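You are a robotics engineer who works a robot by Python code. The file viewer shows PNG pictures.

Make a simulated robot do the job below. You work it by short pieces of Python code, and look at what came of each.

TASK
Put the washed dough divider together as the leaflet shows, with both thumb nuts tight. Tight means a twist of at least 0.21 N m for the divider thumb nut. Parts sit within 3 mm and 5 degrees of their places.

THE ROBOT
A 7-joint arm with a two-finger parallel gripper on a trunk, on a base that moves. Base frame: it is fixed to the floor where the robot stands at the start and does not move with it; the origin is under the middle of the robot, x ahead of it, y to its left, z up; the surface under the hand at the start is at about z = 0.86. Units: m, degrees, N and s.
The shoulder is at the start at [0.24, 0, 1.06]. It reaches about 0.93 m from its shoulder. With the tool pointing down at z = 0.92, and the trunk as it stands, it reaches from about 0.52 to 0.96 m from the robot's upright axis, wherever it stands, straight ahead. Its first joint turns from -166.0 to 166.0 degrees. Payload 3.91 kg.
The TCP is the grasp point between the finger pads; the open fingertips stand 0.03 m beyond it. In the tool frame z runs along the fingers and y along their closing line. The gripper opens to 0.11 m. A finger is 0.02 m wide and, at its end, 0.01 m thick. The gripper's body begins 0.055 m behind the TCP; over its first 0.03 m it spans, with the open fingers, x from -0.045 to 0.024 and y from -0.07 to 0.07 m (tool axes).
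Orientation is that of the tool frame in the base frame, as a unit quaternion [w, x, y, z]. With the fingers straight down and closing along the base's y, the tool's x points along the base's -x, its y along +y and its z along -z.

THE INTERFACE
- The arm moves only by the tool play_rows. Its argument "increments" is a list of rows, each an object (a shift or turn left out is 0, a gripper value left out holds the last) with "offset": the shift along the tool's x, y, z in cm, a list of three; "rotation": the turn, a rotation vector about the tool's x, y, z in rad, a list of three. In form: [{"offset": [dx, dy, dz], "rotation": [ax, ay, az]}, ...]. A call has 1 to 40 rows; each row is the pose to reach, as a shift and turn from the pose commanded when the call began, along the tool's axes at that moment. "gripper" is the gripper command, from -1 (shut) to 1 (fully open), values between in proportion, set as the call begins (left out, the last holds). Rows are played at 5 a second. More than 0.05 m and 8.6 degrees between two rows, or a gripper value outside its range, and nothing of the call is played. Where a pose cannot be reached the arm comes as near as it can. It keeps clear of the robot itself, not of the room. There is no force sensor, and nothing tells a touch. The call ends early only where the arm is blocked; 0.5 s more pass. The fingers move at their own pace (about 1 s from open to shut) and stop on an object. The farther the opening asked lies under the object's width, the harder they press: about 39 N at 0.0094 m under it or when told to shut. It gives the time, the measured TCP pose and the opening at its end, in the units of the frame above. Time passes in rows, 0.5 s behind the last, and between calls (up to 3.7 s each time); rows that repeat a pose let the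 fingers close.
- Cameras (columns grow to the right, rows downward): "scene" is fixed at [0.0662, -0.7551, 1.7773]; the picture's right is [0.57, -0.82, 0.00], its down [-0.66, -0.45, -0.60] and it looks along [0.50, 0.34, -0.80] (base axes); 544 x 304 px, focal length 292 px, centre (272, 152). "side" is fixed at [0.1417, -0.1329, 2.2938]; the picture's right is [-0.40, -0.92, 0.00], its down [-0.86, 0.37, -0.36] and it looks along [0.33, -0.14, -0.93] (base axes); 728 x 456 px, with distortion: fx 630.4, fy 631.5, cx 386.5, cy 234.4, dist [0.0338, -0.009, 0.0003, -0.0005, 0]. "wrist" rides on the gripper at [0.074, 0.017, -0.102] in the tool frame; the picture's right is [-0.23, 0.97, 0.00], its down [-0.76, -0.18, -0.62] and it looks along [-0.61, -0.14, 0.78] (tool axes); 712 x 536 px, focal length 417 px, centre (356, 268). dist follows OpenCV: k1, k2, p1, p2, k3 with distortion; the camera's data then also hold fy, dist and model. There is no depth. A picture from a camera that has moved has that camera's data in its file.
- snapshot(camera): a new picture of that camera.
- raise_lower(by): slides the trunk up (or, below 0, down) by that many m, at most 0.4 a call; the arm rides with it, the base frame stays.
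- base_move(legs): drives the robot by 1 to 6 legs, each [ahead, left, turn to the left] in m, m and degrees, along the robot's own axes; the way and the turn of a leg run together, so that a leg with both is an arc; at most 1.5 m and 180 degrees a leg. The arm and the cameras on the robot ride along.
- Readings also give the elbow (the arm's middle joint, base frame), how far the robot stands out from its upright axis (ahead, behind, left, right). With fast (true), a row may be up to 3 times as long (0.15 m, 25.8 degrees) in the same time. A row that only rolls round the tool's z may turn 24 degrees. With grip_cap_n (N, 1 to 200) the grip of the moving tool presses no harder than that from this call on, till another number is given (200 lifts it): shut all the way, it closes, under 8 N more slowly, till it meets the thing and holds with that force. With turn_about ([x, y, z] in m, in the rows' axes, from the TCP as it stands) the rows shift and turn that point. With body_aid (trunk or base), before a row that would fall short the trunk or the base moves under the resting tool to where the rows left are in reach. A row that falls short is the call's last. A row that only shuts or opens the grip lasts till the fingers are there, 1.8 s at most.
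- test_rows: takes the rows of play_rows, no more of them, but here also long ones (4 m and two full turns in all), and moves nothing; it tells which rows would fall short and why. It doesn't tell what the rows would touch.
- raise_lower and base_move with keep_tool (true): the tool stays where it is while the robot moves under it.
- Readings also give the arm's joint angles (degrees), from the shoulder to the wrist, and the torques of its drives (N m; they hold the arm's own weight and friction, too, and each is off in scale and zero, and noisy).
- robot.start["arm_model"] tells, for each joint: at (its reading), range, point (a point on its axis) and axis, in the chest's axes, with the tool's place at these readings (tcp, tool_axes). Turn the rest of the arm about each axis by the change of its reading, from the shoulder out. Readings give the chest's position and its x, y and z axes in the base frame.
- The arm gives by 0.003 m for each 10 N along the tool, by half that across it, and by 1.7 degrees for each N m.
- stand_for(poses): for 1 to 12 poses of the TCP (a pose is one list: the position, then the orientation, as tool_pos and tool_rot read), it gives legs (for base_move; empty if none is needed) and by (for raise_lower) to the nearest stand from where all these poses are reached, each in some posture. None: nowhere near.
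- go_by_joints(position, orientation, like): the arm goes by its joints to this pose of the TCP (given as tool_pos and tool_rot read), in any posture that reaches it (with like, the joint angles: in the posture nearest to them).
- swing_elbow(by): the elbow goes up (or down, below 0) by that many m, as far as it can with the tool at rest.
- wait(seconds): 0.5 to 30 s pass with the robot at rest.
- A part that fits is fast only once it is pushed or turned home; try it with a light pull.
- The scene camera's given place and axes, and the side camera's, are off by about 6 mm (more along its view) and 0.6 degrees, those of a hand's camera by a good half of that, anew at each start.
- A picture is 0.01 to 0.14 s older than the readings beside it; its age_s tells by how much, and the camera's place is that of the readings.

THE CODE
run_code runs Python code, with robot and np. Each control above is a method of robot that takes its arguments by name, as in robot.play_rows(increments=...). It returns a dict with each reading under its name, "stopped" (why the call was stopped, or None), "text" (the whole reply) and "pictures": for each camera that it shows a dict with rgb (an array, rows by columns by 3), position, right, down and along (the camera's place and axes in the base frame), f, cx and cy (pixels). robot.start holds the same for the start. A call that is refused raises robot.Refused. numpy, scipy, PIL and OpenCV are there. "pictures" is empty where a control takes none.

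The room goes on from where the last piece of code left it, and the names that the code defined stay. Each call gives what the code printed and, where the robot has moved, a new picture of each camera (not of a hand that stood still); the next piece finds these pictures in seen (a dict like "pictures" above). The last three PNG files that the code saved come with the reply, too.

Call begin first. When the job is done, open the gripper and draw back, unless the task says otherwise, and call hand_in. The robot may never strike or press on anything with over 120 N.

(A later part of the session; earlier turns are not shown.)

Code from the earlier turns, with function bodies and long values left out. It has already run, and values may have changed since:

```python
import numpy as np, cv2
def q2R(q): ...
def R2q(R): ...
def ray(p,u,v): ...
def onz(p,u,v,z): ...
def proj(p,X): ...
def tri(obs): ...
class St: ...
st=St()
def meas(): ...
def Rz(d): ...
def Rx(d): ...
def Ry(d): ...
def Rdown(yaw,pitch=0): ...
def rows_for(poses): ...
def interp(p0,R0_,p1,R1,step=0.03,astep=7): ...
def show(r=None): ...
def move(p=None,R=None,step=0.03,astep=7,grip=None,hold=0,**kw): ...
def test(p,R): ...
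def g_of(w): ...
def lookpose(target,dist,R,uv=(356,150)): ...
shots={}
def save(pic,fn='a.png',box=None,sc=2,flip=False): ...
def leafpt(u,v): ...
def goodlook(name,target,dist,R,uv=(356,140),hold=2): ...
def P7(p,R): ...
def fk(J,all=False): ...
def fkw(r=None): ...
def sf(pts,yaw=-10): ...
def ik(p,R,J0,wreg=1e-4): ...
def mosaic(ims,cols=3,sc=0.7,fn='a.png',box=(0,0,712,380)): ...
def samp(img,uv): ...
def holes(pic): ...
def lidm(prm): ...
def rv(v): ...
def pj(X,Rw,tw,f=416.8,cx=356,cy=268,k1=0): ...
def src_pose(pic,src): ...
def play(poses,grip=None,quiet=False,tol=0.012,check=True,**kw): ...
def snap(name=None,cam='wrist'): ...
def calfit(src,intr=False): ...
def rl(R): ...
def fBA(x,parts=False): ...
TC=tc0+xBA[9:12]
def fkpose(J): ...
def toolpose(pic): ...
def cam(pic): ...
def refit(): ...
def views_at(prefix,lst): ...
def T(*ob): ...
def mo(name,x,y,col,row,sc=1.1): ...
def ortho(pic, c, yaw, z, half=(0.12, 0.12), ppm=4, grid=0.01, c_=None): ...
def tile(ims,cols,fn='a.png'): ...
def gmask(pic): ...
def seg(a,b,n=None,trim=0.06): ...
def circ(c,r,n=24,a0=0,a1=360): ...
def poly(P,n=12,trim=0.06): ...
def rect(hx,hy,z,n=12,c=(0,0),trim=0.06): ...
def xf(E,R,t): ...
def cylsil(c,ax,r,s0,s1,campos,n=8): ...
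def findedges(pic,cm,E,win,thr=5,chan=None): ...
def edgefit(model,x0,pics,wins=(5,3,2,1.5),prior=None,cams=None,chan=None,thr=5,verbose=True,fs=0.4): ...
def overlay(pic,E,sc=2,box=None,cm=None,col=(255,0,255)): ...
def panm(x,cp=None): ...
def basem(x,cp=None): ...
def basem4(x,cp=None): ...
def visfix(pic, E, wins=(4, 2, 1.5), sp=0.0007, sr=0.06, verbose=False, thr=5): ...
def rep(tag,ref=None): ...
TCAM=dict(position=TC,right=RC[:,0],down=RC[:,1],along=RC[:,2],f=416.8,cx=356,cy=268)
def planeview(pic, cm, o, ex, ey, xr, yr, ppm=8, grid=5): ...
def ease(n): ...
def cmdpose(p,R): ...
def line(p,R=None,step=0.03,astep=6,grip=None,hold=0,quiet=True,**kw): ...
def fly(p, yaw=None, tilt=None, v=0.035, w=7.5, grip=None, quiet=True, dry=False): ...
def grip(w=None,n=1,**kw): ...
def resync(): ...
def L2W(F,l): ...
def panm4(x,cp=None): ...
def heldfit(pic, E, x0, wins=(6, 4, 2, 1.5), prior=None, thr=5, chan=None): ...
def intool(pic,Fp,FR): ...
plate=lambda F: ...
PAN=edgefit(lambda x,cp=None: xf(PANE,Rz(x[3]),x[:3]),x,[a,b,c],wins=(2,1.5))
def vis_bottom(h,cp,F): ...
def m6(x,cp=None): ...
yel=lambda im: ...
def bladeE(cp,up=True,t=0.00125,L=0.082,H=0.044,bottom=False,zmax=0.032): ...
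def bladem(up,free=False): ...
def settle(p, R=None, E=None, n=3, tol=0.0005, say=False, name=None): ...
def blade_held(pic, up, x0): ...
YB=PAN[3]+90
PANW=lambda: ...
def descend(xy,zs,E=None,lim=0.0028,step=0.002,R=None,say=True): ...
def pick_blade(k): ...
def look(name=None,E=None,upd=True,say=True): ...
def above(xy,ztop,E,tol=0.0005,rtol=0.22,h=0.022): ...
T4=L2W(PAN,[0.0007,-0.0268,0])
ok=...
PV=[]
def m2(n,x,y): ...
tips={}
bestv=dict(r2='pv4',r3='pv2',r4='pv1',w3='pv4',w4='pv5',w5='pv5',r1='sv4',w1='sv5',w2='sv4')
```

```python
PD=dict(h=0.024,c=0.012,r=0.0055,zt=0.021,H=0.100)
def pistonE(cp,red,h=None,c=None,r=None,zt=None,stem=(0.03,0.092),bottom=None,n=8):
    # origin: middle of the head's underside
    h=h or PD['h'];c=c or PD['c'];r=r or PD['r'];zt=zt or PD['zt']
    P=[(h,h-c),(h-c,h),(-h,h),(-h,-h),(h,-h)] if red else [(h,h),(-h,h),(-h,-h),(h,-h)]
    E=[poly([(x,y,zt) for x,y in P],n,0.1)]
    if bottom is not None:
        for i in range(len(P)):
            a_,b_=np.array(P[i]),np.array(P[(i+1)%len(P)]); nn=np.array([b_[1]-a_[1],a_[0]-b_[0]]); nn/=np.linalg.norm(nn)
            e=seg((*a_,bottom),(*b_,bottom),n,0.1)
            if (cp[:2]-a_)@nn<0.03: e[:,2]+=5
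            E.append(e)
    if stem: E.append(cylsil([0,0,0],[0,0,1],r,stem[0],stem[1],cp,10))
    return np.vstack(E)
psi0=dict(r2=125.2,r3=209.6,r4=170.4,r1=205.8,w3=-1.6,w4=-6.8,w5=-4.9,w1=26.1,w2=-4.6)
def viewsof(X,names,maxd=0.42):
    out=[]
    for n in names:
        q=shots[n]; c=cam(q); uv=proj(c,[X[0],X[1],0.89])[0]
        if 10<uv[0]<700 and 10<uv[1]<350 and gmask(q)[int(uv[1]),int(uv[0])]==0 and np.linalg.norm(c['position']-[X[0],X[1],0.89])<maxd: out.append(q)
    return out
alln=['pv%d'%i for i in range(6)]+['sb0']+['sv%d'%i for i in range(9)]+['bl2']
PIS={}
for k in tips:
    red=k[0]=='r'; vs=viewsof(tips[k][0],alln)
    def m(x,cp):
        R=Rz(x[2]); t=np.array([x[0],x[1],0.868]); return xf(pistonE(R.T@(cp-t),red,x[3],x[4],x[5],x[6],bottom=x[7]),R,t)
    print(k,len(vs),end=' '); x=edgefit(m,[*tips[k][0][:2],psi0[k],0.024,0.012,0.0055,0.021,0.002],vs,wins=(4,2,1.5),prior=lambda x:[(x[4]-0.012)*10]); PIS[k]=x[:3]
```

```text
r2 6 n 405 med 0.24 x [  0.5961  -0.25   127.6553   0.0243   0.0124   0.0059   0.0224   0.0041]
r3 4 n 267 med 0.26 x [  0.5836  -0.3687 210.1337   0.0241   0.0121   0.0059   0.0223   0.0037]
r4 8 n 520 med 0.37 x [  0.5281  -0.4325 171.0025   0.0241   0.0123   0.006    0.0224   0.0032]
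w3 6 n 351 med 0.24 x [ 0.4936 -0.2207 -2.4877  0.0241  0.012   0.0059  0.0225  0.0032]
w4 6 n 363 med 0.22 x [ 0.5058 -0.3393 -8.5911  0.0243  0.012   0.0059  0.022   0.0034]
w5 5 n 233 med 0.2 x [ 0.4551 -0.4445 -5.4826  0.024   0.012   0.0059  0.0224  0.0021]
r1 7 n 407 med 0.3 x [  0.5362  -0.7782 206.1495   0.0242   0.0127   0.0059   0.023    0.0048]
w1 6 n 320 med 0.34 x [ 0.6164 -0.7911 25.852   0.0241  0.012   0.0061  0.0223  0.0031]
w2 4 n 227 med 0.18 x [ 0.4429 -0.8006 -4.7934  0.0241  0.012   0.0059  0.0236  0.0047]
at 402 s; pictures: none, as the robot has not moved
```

```python
PD.update(h=0.0241,c=0.0122,r=0.006,zt=0.0225)
st.heldmask=None
_gmask=gmask
def hullmask(P,dil=9):
    uv=proj(TCAM,P); m=np.zeros((536,712),np.uint8); cv2.fillConvexPoly(m,cv2.convexHull(uv.round().astype(np.int32)),1); return cv2.dilate(m,np.ones((dil,dil),np.uint8))
def gmask(pic):
    m=_gmask(pic); return m if pic.get('hm') is None else m|pic['hm']
_snap=snap
def snap(name=None,cam='wrist'):
    a=_snap(name,cam); a['hm']=st.heldmask; return a
def GRIDW():
    E=[]
    for s in(0.0265,-0.0265):
        for a_,b_ in((-0.074,-0.033),(-0.02,0.02),(0.033,0.074)): pass
    return PANW()
def piston_held(pic,red,x0,show=True):
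    pic=dict(pic,hm=None)
    def m(y,cp=None):
        # rotation about the grasp point
        D=rv(y[3:6]); R=D@rv(x0[3:]); t=D@(x0[:3]-[0,0,0.012])+[0,0,0.012]+y[:3]
        return xf(pistonE(R.T@(TC-t),red,stem=(0.03,0.06),bottom=0.0035,n=14),R,t),R,t
    y=edgefit(lambda y,cp=None:m(y)[0],np.zeros(6),[pic],(6,3,2,1.5),prior=lambda y:[y[0]*500,y[1]*1500,y[2]*1500,y[3]*150,y[4]*60,y[5]*10],cams=[TCAM],verbose=False)
    E,R,t=m(y); print('in hand: shift',np.round(y[:3]*1000,2),'rot',np.round(np.degrees(y[3:]),2),'foot',np.round(t*1000,2))
    if show: tile([overlay(pic,E,3,box=(220,30,480,300),cm=TCAM)],1)
    return R,t
def pick_piston(k,yaw,via=None):
    x=PIS[k]; red=k[0]=='r'; c=np.array([x[0],x[1],0.868])
    t=fly([c[0],c[1],1.05],yaw,dry=True)
    if not t.startswith('every'): raise RuntimeError(t)
    fly([c[0],c[1],1.05],yaw,grip=g_of(0.034)); look(say=False)
    line([c[0],c[1],1.012],step=0.012); a=look('pp',say=False)
    def m(x,cp):
        R=Rz(x[2]); t=np.array([x[0],x[1],0.868]); return xf(pistonE(R.T@(cp-t),red,bottom=0.0035),R,t)
    x2=edgefit(m,x,[a],wins=(4,2,1.5),verbose=False); print('refit',np.round((x2-x)*[1000,1000,1],2)); x=(x+x2)/2; c[:2]=x[:2]
    line([c[0],c[1],0.985],step=0.008); look(say=False)
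    g=[c[0],c[1],0.963]; line(g,step=0.006); a=settle(g,name='pg',tol=0.0008)
    x0=intool(a,c,Rz(x[2]))
    grip(None,n=2,grip_cap_n=25); a=look(upd=False,say=False); print('width',st.r['width'])
    line([c[0],c[1],0.975],step=0.004); 
    fly([c[0],c[1],1.11],v=0.03); a=look('ph',say=False)
    x0[:3]-=[0,x0[1],0]
    R,t=piston_held(a,red,x0)
    box=np.array([[sx*0.0245,sy*0.0245,z] for sx in(1,-1) for sy in(1,-1) for z in(0,0.023)]+[[0,0,0.08]])
    st.heldmask=hullmask(box@R.T+t); st.held=(R,t)
    return R,t
fly([0.58,-0.28,1.08],150)
R,t=pick_piston('r2',127.6)
```

```text
refit [-0.1   0.19  0.03]
settled [ 0.52  0.55 -0.24] rot [-0.2  -0.16 -0.25] tries 2
width 0.0116
in hand: shift [-0.12  0.01 -0.07] rot [-0.16 -0.11 -0.12] foot [-0.59  0.23 94.69]
at 417 s; pictures: scene, wrist, side, a.png
```

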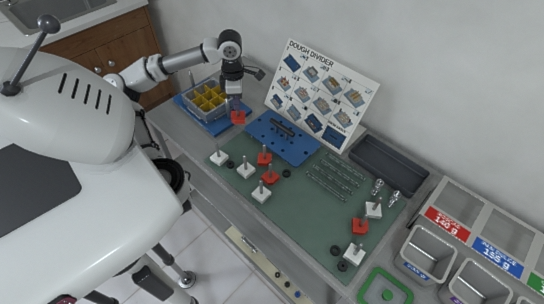

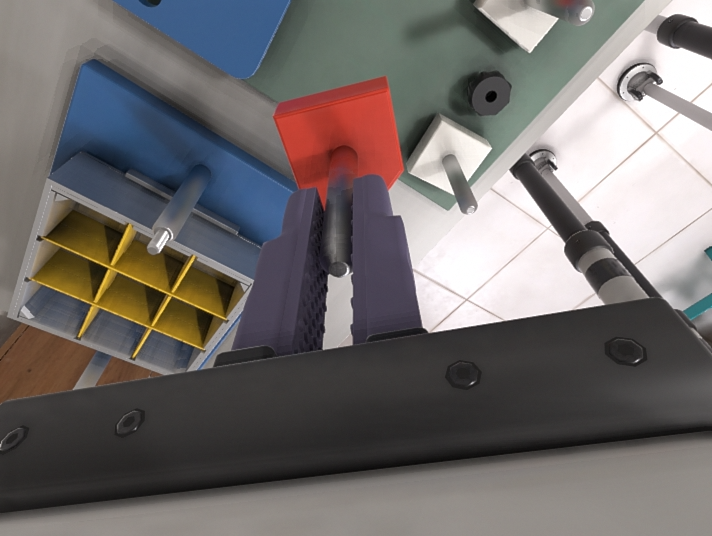

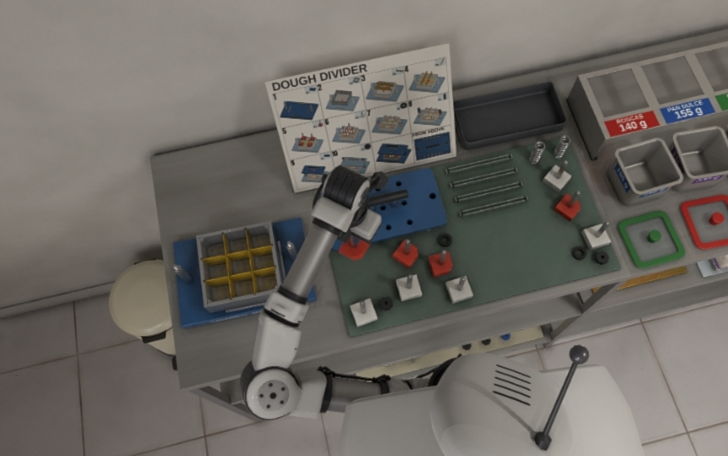

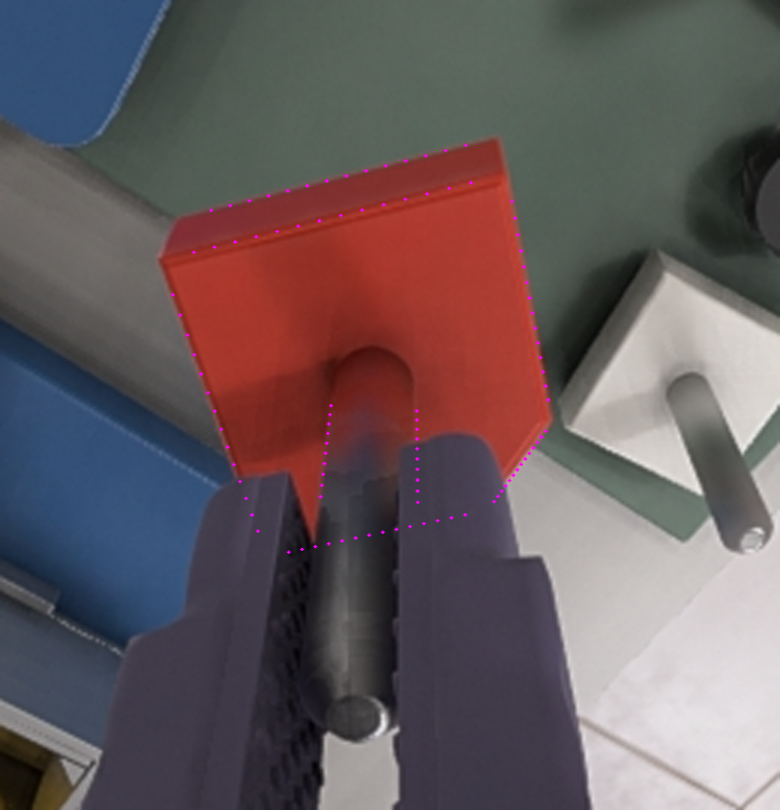

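```python
def place_piston(cell,psi,yaw_near,release=True):
    Rin,tin=st.held; foot=L2W(PAN,[cell[0]*0.053,cell[1]*0.053,0]); Rt=Rz(PAN[3]+psi)@Rin.T
    yaw=np.degrees(np.arctan2(-Rt[1,0],-Rt[0,0])); yaw+=360*round((yaw_near-yaw)/360); tilt=rl(Rdown(yaw).T@Rt)
    p=foot-Rt@tin; zrim=p[2]; print('yaw',yaw,'tilt',np.degrees(tilt),'tcp at rim',p)
    fly([p[0],p[1],1.11],yaw,tilt=tilt); look(E=PANW(),say=False)
    fly([p[0],p[1],zrim+0.04],v=0.02); st.samples=[]
    a=above(p,zrim+0.004,PANW(),tol=0.0007,rtol=0.3,h=0.018)
    st.freeze=True
    ok,a=descend(p,[zrim-0.002,zrim-0.007,zrim-0.013],PANW(),step=0.002)
    if ok: ok,a=descend(p,[zrim-0.028,zrim-0.041],PANW(),step=0.004)
    if ok:
        for i in range(3):
            e=a['pose'][0]-st.dp
            if np.linalg.norm(e[:2])<0.0007: break
            st.b[:2]+=0.5*e[:2]; ok,a=descend(p,[zrim-0.042-0.0012*(i%2)],PANW())
        ok2,a=descend(p,[zrim-0.046,zrim-0.048],None)
        print('foot z',(a['pose'][0]+a['pose'][1]@tin)[2])
        if release:
            grip(0.03,n=2); st.heldmask=None; st.freeze=False
            line([p[0],p[1],zrim+0.0],step=0.012); fly([p[0],p[1],1.08],tilt=[0,0,0],v=0.03); a=look('pl',E=PANW(),say=False)
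    st.freeze=False
    return ok
place_piston((-1,1),90,79)
```

```text
yaw 78.30499726220968 tilt [ 0.1643  0.3689 -0.0005] tcp at rim [0.6588 0.0628 1.0296]
settled [-0.27  0.15 -0.25] rot [ 0.26  0.19 -0.04] tries 1
bias [-0.9768  0.7545  0.7194] [0.1847 0.4001 0.321 ]
 z 1.0276 off [ 0.   0.1 -0.1] rot [ 0.23  0.17 -0.04] w 0.0115 tq [-0.08, 17.86, -8.2, -1.48, 0.07, -0.01, 0.06]
 z 1.0226 off [-0.5 -0.3 -1.1] rot [ 0.22  0.18 -0.04] w 0.0115 tq [-0.14, 18.1, -8.18, -1.52, 0.03, -0.01, 0.08]
 z 1.0166 off [-0.8 -0.1 -0.8] rot [ 0.18 -0.01  0.02] w 0.0115 tq [-0.75, 18.21, -7.53, -1.64, 0.15, 0.52, 0.16]
 z 1.0016 off [-0.4  0.4 -0.6] rot [0.24 0.2  0.01] w 0.0115 tq [0.03, 17.94, -8.37, -1.66, 0.0, 0.01, 0.11]
 z 0.9886 off [-0.4 -0.7 -0.6] rot [ 0.16  0.26 -0.02] w 0.0115 tq [-0.18, 18.08, -8.31, -1.12, 0.12, -0.08, 0.08]
 z 0.9876 off [-0.7 -0.1 -1. ] rot [0.18 0.13 0.01] w 0.0115 tq [0.62, 17.63, -8.06, -1.73, 0.13, 0.14, 0.1]
 z 0.9864 off [-0.5 -0.1 -0.4] rot [ 0.26  0.21 -0.03] w 0.0115 tq [0.09, 18.4, -8.42, -1.64, 0.04, 0.1, 0.07]
 z 0.9836 off [ 0.2  0.5 -1.2] rot [0.12 0.24 0.01] w 0.0115 tq [-0.26, 17.82, -8.27, -1.34, 0.14, -0.06, 0.07]
 z 0.9816 off [-0.4 -0.1  0.3] rot [0.22 0.05 0.04] w 0.0115 tq [0.34, 16.52, -6.54, -0.8, -0.13, 0.31, 0.08]
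foot z 0.887148684060697
at 435 s; pictures: scene, wrist, side
```

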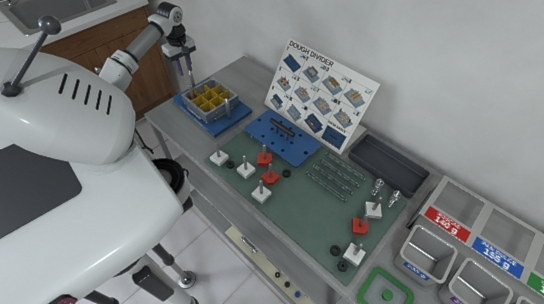

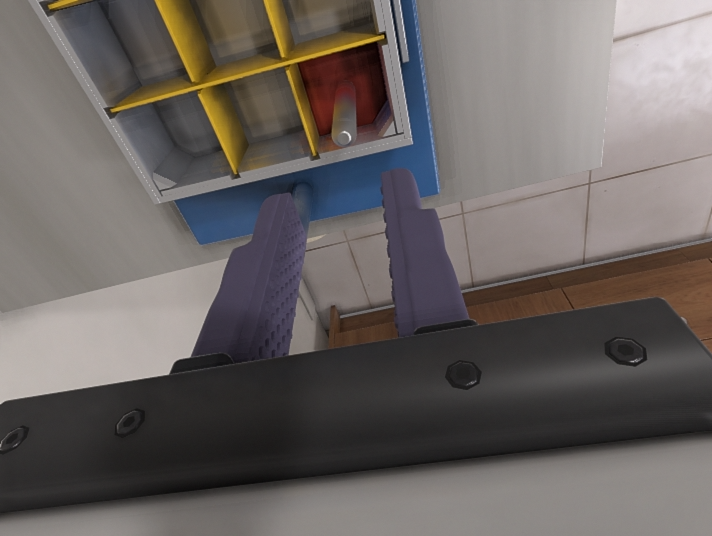

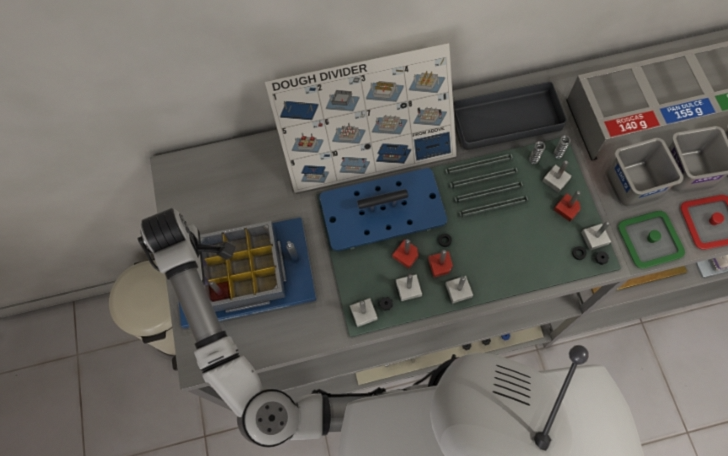

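```python
def tipview(a,cell): return ortho(a,L2W(PAN,[cell[0]*0.053,cell[1]*0.053,0]),PAN[3],0.988,(0.012,0.012),16,grid=0.002)
tv=[tipview(shots['pl'],(-1,1))]
fly([0.60,-0.2,1.09],81)
pick_piston('r4',81.0)
ok=place_piston((-1,-1),180,79); print(ok)
tv.append(tipview(shots['pl'],(-1,-1))); tile(tv,3,'b.png')
```

```text
refit [ 0.19 -0.27 -0.24]
settled [-0.02 -0.66 -0.5 ] rot [-0.06 -0.04  0.08] tries 1
width 0.0113
in hand: shift [-2.07 -0.61  0.13] rot [-0.6   1.62  2.71] foot [-0.5   0.28 94.61]
yaw 81.65839489227669 tilt [ 0.6949 -1.5477  0.0094] tcp at rim [ 0.6368 -0.0441  1.0294]
settled [ 0.6   0.16 -0.69] rot [-0.05  0.16 -0.27] tries 2
bias [-1.4277  0.9234 -0.0422] [0.4872 0.3241 0.5372]
 z 1.0274 off [ 1.   0.1 -0.5] rot [-0.04  0.11 -0.27] w 0.0113 tq [0.17, 15.24, -8.38, -1.81, 0.13, -0.06, 0.05]
 z 1.0224 off [ 0.7  0.8 -0. ] rot [-0.11  0.08 -0.29] w 0.0113 tq [-0.12, 14.89, -8.41, -2.07, 0.18, 0.0, 0.17]
 z 1.0164 off [-0.   0.1 -1.3] rot [-0.03  0.15 -0.26] w 0.0113 tq [-0.33, 15.29, -8.48, -1.83, 0.13, -0.11, 0.08]
 z 1.0014 off [ 1.2  0.1 -0.6] rot [-0.14  0.12 -0.21] w 0.0113 tq [-0.22, 15.34, -8.7, -1.74, 0.01, 0.05, 0.11]
 z 0.9884 off [-0.5  0.4 -0.1] rot [-0.11  0.15 -0.23] w 0.0113 tq [-0.03, 15.17, -8.63, -1.6, 0.1, -0.09, 0.13]
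 z 0.9834 off [-0.6 -0.1  1.5] rot [-0.1   0.11 -0.19] w 0.0113 tq [-0.42, 14.09, -7.77, -1.64, 0.12, 0.08, 0.15]
 z 0.9814 off [-0.6 -0.   3.4] rot [-0.22  0.08 -0.18] w 0.0113 tq [0.45, 13.61, -6.3, -0.99, 0.15, 0.11, 0.08]
CONTACT at [ 0.6362 -0.0441  0.9849]
foot z 0.8902953480269584
True
at 467 s; pictures: scene, wrist, side, a.png, b.png
```

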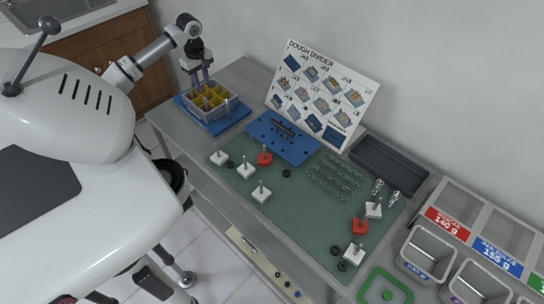

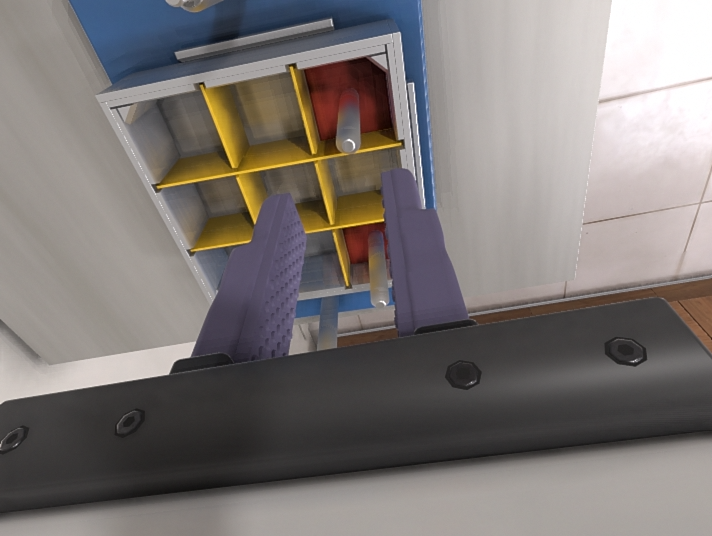

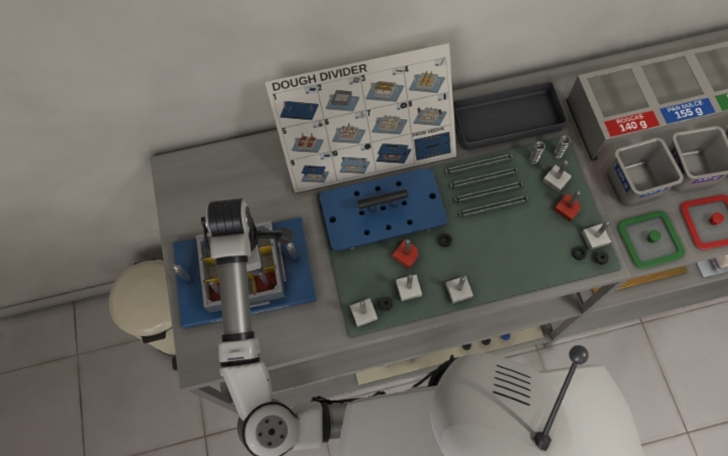

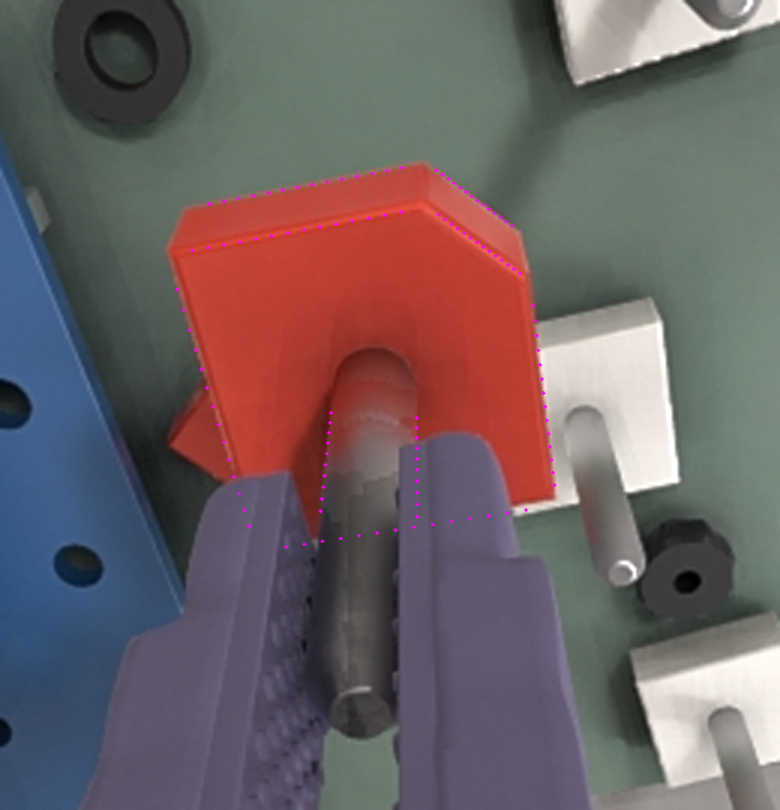

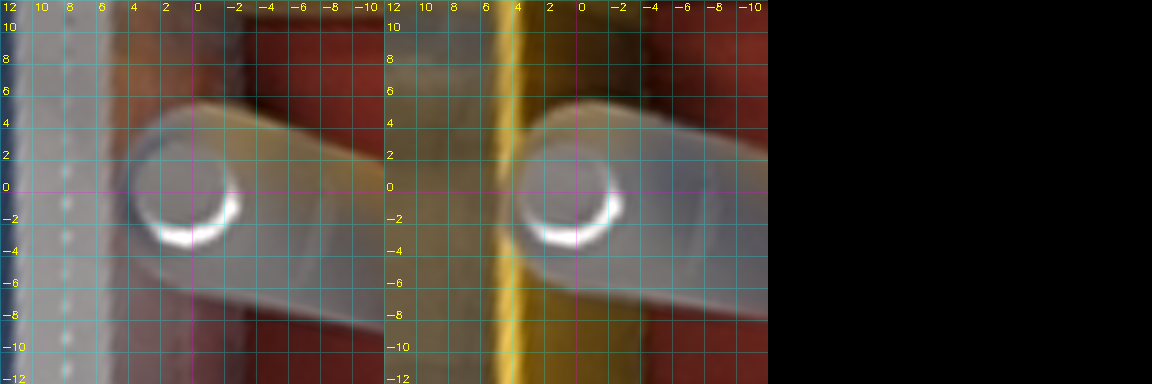

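```python
def piston_held(pic,red,x0,show=True):
    pic=dict(pic,hm=None)
    def m(y,cp=None):
        D=rv(y[3:6]); R=D@rv(x0[3:]); t=D@(x0[:3]-[0,0,0.012])+[0,0,0.012]+y[:3]
        return xf(pistonE(R.T@(TC-t),red,stem=(0.03,0.06),bottom=0.0035,n=14),R,t),R,t
    y=edgefit(lambda y,cp=None:m(y)[0],np.zeros(6),[pic],(7,4,2,1.5),prior=lambda y:[y[0]*2500,y[1]*3000,y[2]*1500,y[3]*500,y[4]*300,y[5]*5],cams=[TCAM],verbose=False,fs=1.0)
    E,R,t=m(y); print('in hand: shift',np.round(y[:3]*1000,2),'rot',np.round(np.degrees(y[3:]),2),'foot',np.round(t*1000,2))
    if show: tile([overlay(pic,np.vstack([E,xf(circ([0,0,0.1005],0.003,12),R,t)]),2.5,box=(220,30,480,300),cm=TCAM)],1)
    return R,t
fly([0.60,-0.25,1.09],110)
pick_piston('r3',120.1)
ok=place_piston((1,-1),270,169); print(ok)
tv.append(tipview(shots['pl'],(1,-1))); tile(tv,3,'b.png')
```

```text
refit [ 0.2   0.07 -0.25]
settled [0.76 0.48 0.17] rot [ 0.05 -0.13 -0.02] tries 3
width 0.0113
in hand: shift [ 4.03  0.25 14.26] rot [-0.01 -6.25  0.25] foot [ -5.02   0.25 108.93]
yaw 169.05016196256676 tilt [ 0.132   6.2646 -0.0072] tcp at rim [ 0.7353 -0.0606  1.0437]
settled [ 0.02 -0.32 -0.34] rot [-0.17  0.08  0.3 ] tries 2
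bias [-1.503   1.0275  0.4538] [0.3002 0.7689 0.3036]
 z 1.0417 off [ 0.7  0.  -0.6] rot [-0.17  0.1   0.32] w 0.0111 tq [0.36, 17.22, -8.25, -2.24, 0.05, -0.11, 0.13]
 z 1.0367 off [0.2 0.2 1.9] rot [-0.24 -0.3   0.21] w 0.0111 tq [-0.38, 15.45, -6.59, -1.55, 0.19, 0.04, 0.03]
 z 1.0307 off [-1.2  0.   7.4] rot [-0.19 -0.46  0.33] w 0.0111 tq [1.62, 9.58, -2.32, 0.17, 0.03, -0.56, 0.06]
CONTACT at [ 0.7341 -0.0606  1.0381]
False
at 490 s; pictures: scene, wrist, side, a.png, b.png
```

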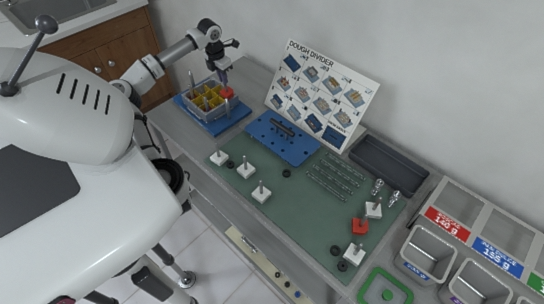

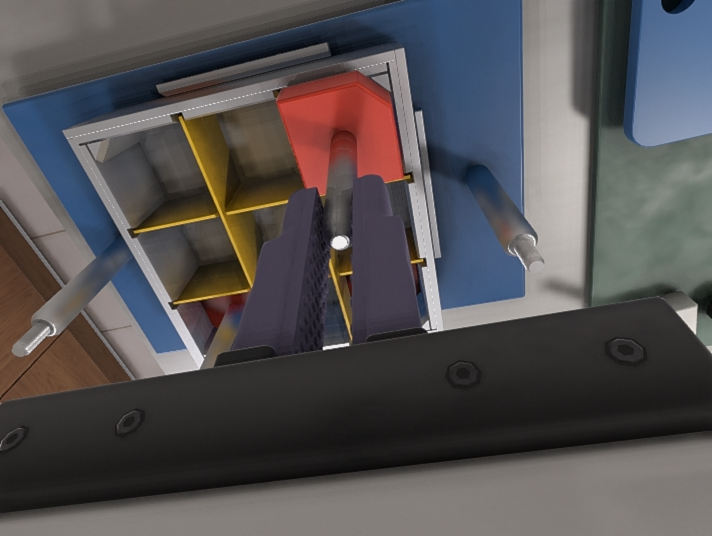

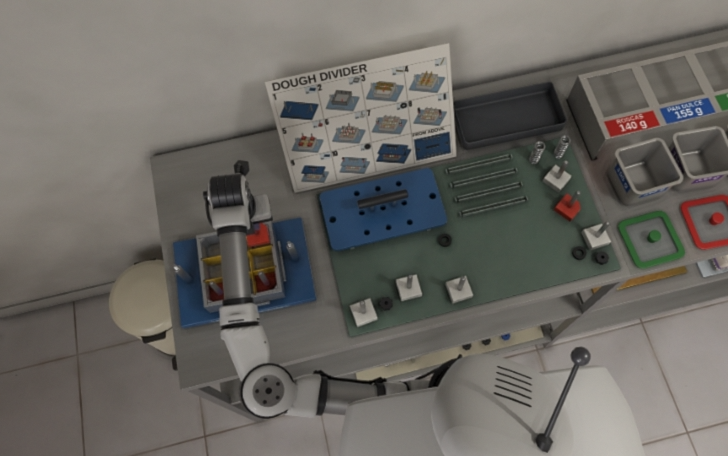

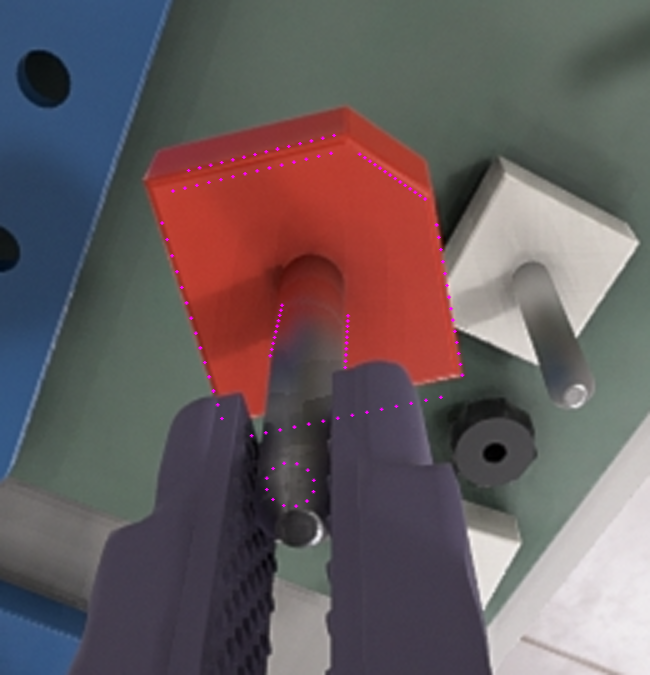

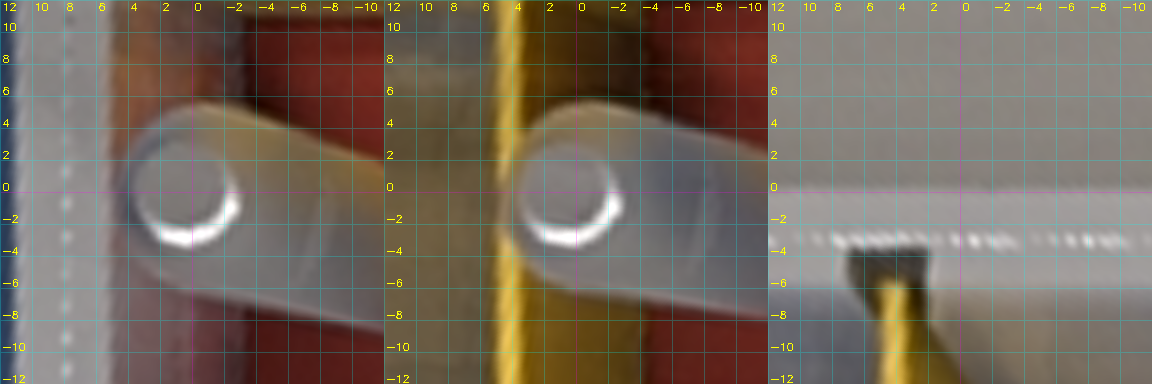

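```python
line(st.dp+[0,0,0.03],step=0.006); fly([0.735,-0.06,1.12],tilt=[0,0,0]); a=look('ph2',E=PANW())
tile([cv2.resize(q['rgb'][30:330,220:480],None,fx=2.2,fy=2.2,interpolation=cv2.INTER_CUBIC) for q in(shots['pg'],shots['ph'],a)],3,'a.png')
for zt in (-0.005,0,0.004,0.008): 
    o,d=ray(TCAM,340,241); print(zt,o+d*(zt-o[2])/d[2])
o,d=ray(TCAM,338.5,268.5); print(o+d*(-0.0053-o[2])/d[2])
```

```text
look ph2 pos [ 0.7363 -0.0611  1.1188] off(mm) [ 1.33 -1.08 -1.17] rot [0.13 0.06 0.21] bias [-1.1  0.5  0.1] w 0.0111 J7 -0.5 tq [-0.4, 17.65, -7.4, -1.94, 0.06, -0.07, 0.06]
-0.005 [ 0.0086  0.0025 -0.005 ]
0 [ 0.0053  0.0015 -0.    ]
0.004 [0.0026 0.0007 0.004 ]
0.008 [-0.     -0.0001  0.008 ]
[-0.0005 -0.0003 -0.0053]
at 493 s; pictures: scene, wrist, side, a.png
```

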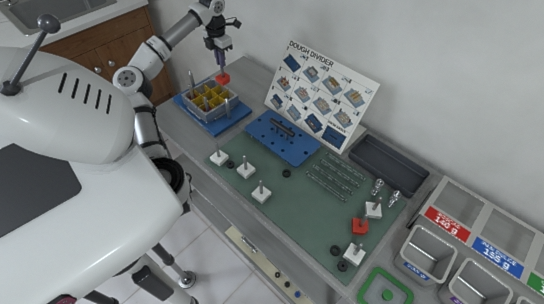

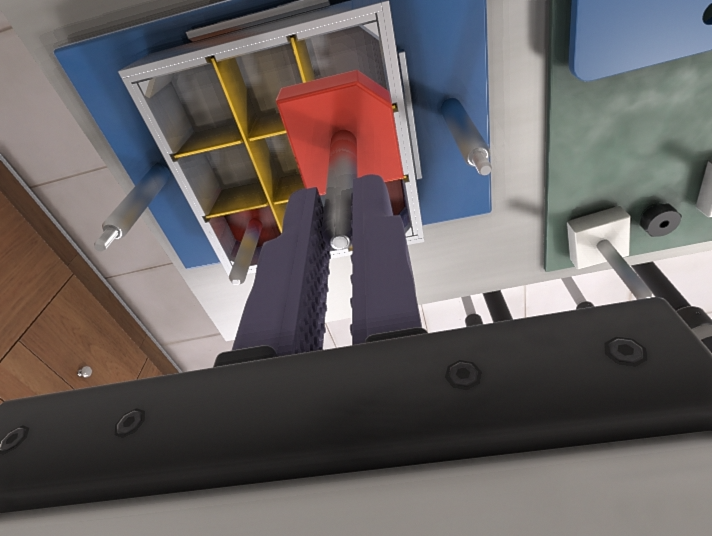

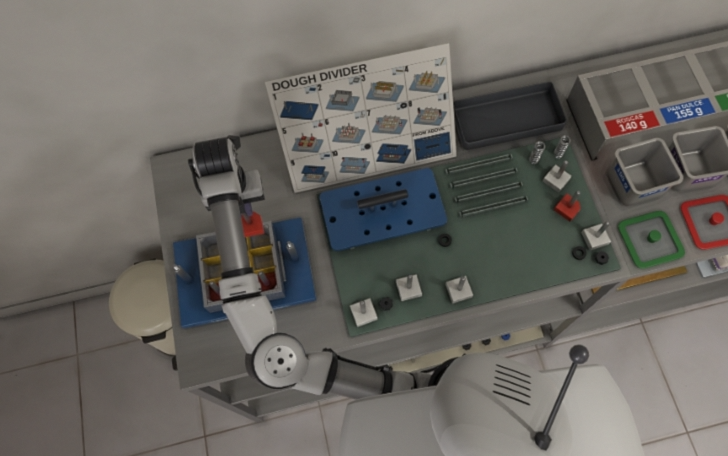

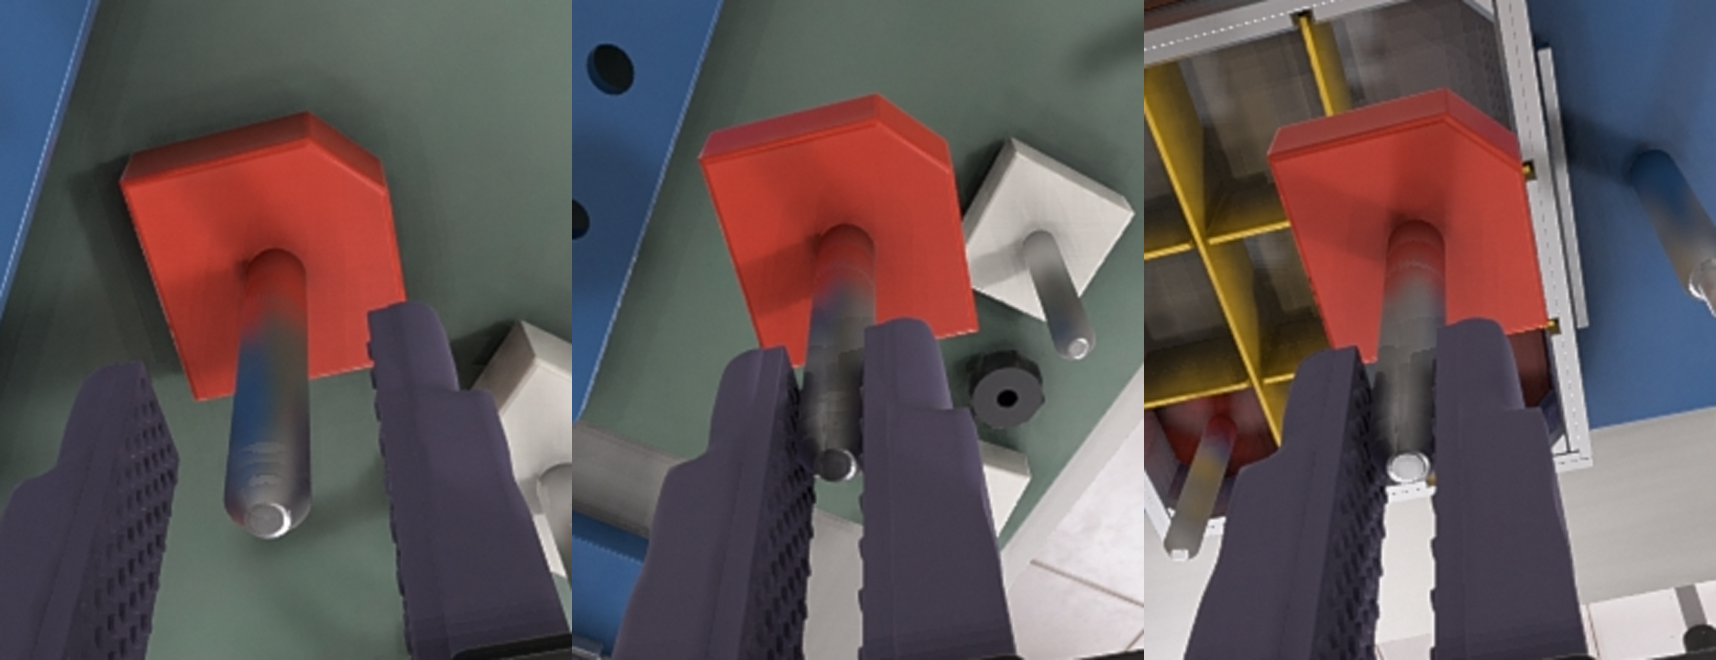

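```python
def piston_held(pic,red,x0,show=True,fn='a.png'):
    pic=dict(pic,hm=None)
    def m(y,cp=None):
        D=rv(y[3:6]); R=D@rv(x0[3:]); t=D@(x0[:3]-[0,0,0.015])+[0,0,0.015]+y[:3]
        return xf(np.vstack([pistonE(R.T@(TC-t),red,stem=(0.03,0.06),bottom=0.0035,n=14),circ([0,0,0.1003],0.0033,14)]),R,t),R,t
    y=edgefit(lambda y,cp=None:m(y)[0],np.zeros(6),[pic],(4,3,2,1.5),prior=lambda y:[y[0]*1000,y[1]*2000,y[2]*700,y[3]*300,y[4]*100,y[5]*5],cams=[TCAM],verbose=False,fs=0.6)
    E,R,t=m(y); q,n,ok=findedges(pic,TCAM,E,2); res=np.abs(((proj(TCAM,E[:,:3])-q)*n).sum(1))[ok]
    print('in hand: shift',np.round(y[:3]*1000,2),'rot',np.round(np.degrees(y[3:]),2),'foot',np.round(t*1000,2),'n',ok.sum(),'med',np.round(np.median(res),2))
    if show: tile([overlay(pic,E,2.5,box=(220,30,480,300),cm=TCAM)],1,fn)
    st.fit_ok=np.abs(y[:3]).max()<0.002 and np.degrees(np.abs(y[3:5])).max()<1.5 and np.median(res)<0.5
    box=np.array([[sx*0.0245,sy*0.0245,z] for sx in(1,-1) for sy in(1,-1) for z in(0,0.023)]+[[0,0,0.1]])
    st.heldmask=hullmask(box@R.T+t); st.held=(R,t)
    return R,t
x0=intool(shots['pg'],np.array([*PIS['r3'][:2],0.868]),Rz(PIS['r3'][2])); x0[1]=0; x0[2]+=0.013; print(x0)
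piston_held(shots['ph'],True,x0,fn='b.png'); piston_held(shots['ph2'],True,x0)
```

```text
[-0.      0.      0.1082  2.2211  2.2191 -0.0023]
in hand: shift [ 0.31  0.03 -0.01] rot [-0.14  0.16  0.75] foot [  0.55   0.25 108.15] n 101 med 0.19
in hand: shift [-0.35 -0.06 -1.43] rot [-0.05  1.78  0.3 ] foot [  2.53   0.02 106.68] n 112 med 0.3
at 493 s; pictures: b.png, a.png
```

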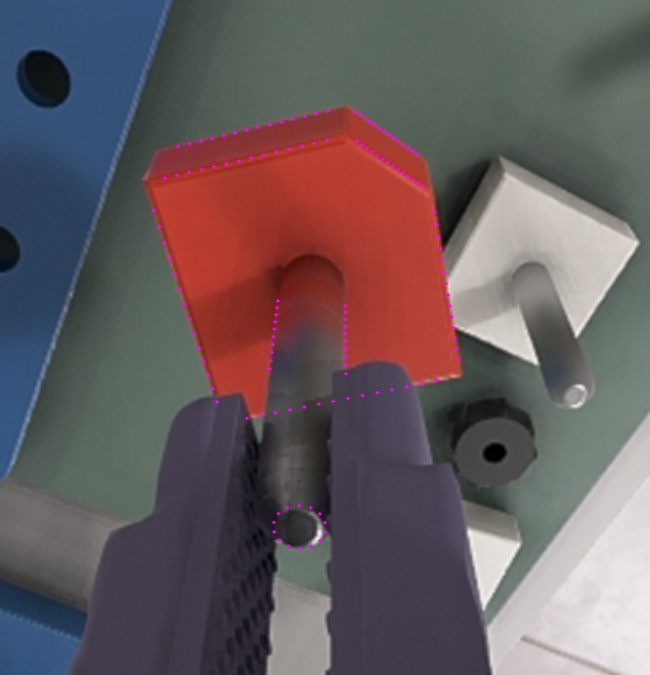

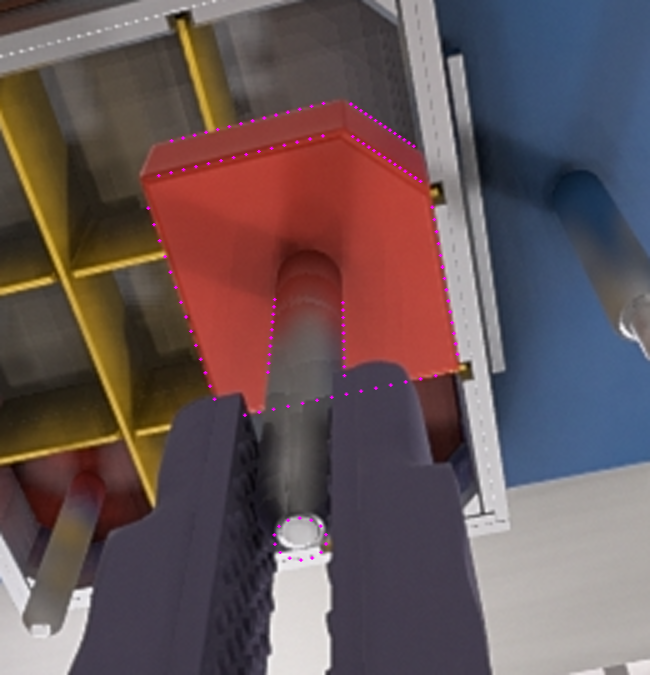

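```python
R,t=st.held; st.held=(rv([0,np.radians(-0.5),0])@R,np.array([0.0021,0.0001,0.1075]))
ok=place_piston((1,-1),270,169); print(ok)
tv[2:]=[tipview(shots['pl'],(1,-1))]; tile(tv,3,'b.png')
```

```text
yaw 168.98926783830527 tilt [ 0.1857 -1.2634  0.002 ] tcp at rim [ 0.7423 -0.0622  1.0424]
settled [-0.03 -0.01  0.57] rot [-0.09 -0.13  0.02] tries 3
bias [-1.5213  0.86   -0.3989] [0.11   0.27   0.6088]
 z 1.0404 off [ 0.   0.4 -0.3] rot [-0.1  -0.14  0.01] w 0.0111 tq [0.14, 18.32, -8.18, -1.98, 0.03, -0.06, 0.11]
 z 1.0354 off [0.3 0.4 0.4] rot [-0.11 -0.12  0.01] w 0.0111 tq [-0.22, 18.21, -8.16, -2.0, 0.08, -0.04, 0.05]
 z 1.0294 off [ 0.4  0.3 -0.1] rot [-0.11 -0.16  0.02] w 0.0111 tq [0.01, 18.15, -7.98, -1.99, 0.05, -0.02, 0.07]
 z 1.0144 off [ 1.3  0.5 -0.5] rot [-0.06  0.22  0.11] w 0.0111 tq [1.06, 18.01, -8.19, -1.98, 0.15, -0.68, 0.17]
 z 1.0014 off [0.3 0.3 0.6] rot [-0.12 -0.19  0.02] w 0.0111 tq [0.22, 17.64, -8.26, -2.11, 0.02, 0.01, 0.13]
 z 0.9964 off [ 0.4 -0.4 -1.6] rot [-0.17 -0.17  0.08] w 0.0111 tq [0.12, 18.23, -8.3, -1.7, 0.07, -0.05, 0.08]
 z 0.9944 off [ 0.4 -0.4  0.3] rot [-0.17 -0.18  0.08] w 0.0111 tq [0.01, 16.93, -7.51, -1.37, 0.07, -0.17, 0.06]
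foot z 0.8871504897430901
True
at 508 s; pictures: scene, wrist, side, b.png
```

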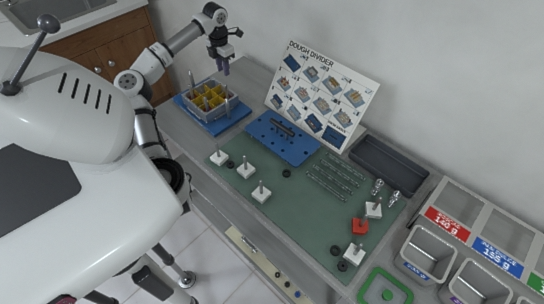

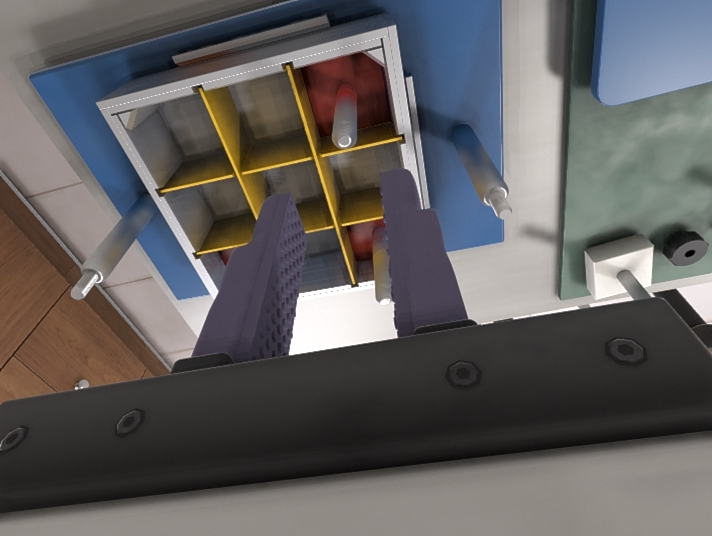

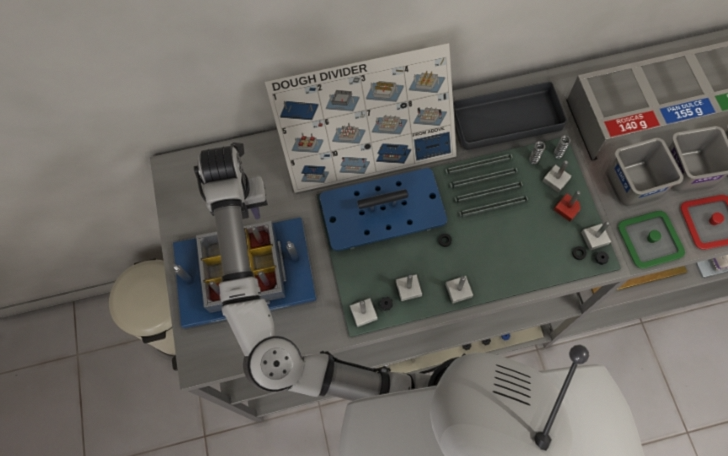

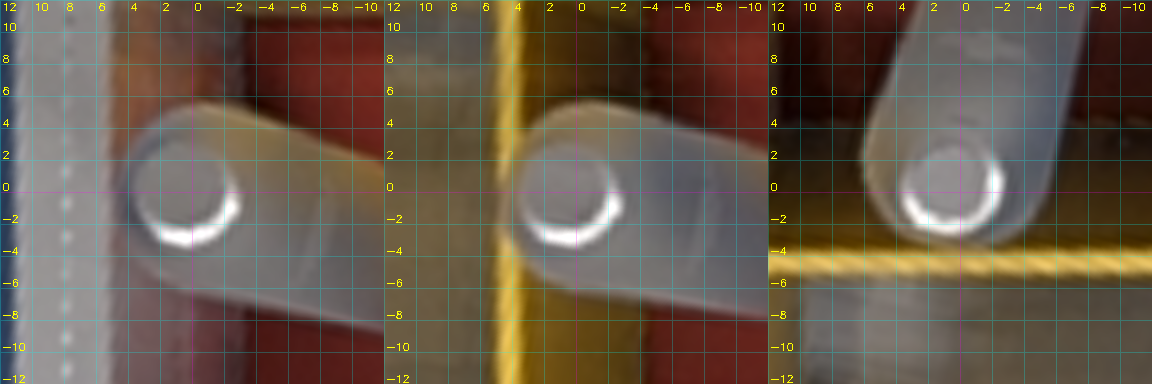

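```python
def pick_piston(k,yaw,zc=1.11):
    x=PIS[k]; red=k[0]=='r'; c=np.array([x[0],x[1],0.868])
    t=fly([c[0],c[1],1.05],yaw,dry=True)
    if not t.startswith('every'): raise RuntimeError(t)
    fly([c[0],c[1],1.05],yaw,grip=g_of(0.034)); look(say=False)
    line([c[0],c[1],1.012],step=0.012); a=look('pp',say=False)
    def m(x,cp):
        R=Rz(x[2]); t=np.array([x[0],x[1],0.868]); return xf(pistonE(R.T@(cp-t),red,bottom=0.0035),R,t)
    x2=edgefit(m,x,[a],wins=(4,2,1.5),verbose=False); print('refit',np.round((x2-x)*[1000,1000,1],2)); x=(x+x2)/2; c[:2]=x[:2]
    line([c[0],c[1],0.985],step=0.008); look(say=False)
    g=[c[0],c[1],0.963]; line(g,step=0.006); a=settle(g,name='pg',tol=0.0008)
    x0=intool(a,c,Rz(x[2]))
    grip(None,n=2,grip_cap_n=30); st.r=robot.wait(seconds=1.5); a=look(upd=False,say=False); print('width',st.r['width'])
    line([c[0],c[1],0.975],step=0.004); 
    fly([c[0],c[1],zc],v=0.03); a=look('ph',say=False)
    x0[1]=0; st.x0=x0
    piston_held(a,red,x0)
    if not st.fit_ok: raise RuntimeError('check the in-hand fit')
fly([0.62,-0.3,1.09],110); fly([0.55,-0.7,1.08],40)
pick_piston('r1',26.1)
fly([0.60,-0.35,1.115],100)
ok=place_piston((1,1),0,169); print(ok)
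tv.append(tipview(shots['pl'],(1,1))); tile(tv,4,'b.png')
```

```text
refit [ 0.41 -0.47 -0.11]
settled [ 0.19 -0.01 -0.09] rot [ 0.31  0.19 -0.21] tries 2
width 0.0114
in hand: shift [ 0.37 -0.45  0.27] rot [-0.1   0.15  0.09] foot [ 0.69 -0.31 95.17] n 81 med 0.19
yaw 168.61907806850095 tilt [-0.271  -0.1192 -0.0003] tcp at rim [0.7623 0.0423 1.0301]
settled [-0.35  0.15  0.46] rot [ 0.15  0.01 -0.19] tries 2
bias [-1.5777  1.3887  0.0054] [0.4416 0.5911 0.5724]
 z 1.0281 off [ 0.2 -0.2  0.7] rot [ 0.1  -0.05 -0.17] w 0.0114 tq [0.13, 20.82, -6.68, -0.78, 0.01, -0.05, 0.12]
 z 1.0231 off [ 0.7  0.  -0.9] rot [ 0.08 -0.02 -0.17] w 0.0114 tq [0.08, 21.14, -6.89, -0.85, 0.04, -0.01, 0.09]
 z 1.0171 off [0.9 0.1 0.7] rot [ 0.09  0.02 -0.2 ] w 0.0114 tq [0.03, 20.65, -6.84, -0.6, 0.06, -0.05, 0.08]
 z 1.0021 off [0.1 0.3 0.1] rot [ 0.09 -0.01 -0.16] w 0.0114 tq [0.09, 21.29, -6.93, -1.12, 0.09, -0.06, 0.13]
 z 0.9891 off [ 0.9 -0.4 -0.7] rot [ 0.18  0.13 -0.11] w 0.0114 tq [0.45, 21.26, -7.06, -0.81, -0.05, -0.19, 0.16]
 z 0.9881 off [-0.7  0.3 -0.6] rot [ 0.12  0.04 -0.11] w 0.0114 tq [0.58, 20.92, -7.55, -0.91, -0.09, 0.01, 0.14]
 z 0.9869 off [ 0.  -0.5  0.1] rot [ 0.13  0.09 -0.16] w 0.0114 tq [-0.14, 20.78, -7.16, -0.76, 0.03, -0.08, 0.11]
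 z 0.9841 off [-0.6 -1.2 -0.5] rot [ 0.16  0.03 -0.18] w 0.0114 tq [0.31, 21.07, -7.38, -0.91, 0.09, -0.05, 0.11]
 z 0.9821 off [-1.  -1.8  0.4] rot [ 0.22 -0.02 -0.17] w 0.0114 tq [0.36, 19.37, -6.7, -1.13, 0.02, -0.14, 0.16]
foot z 0.8872309380744474
True
at 551 s; pictures: scene, wrist, side, a.png, b.png
```

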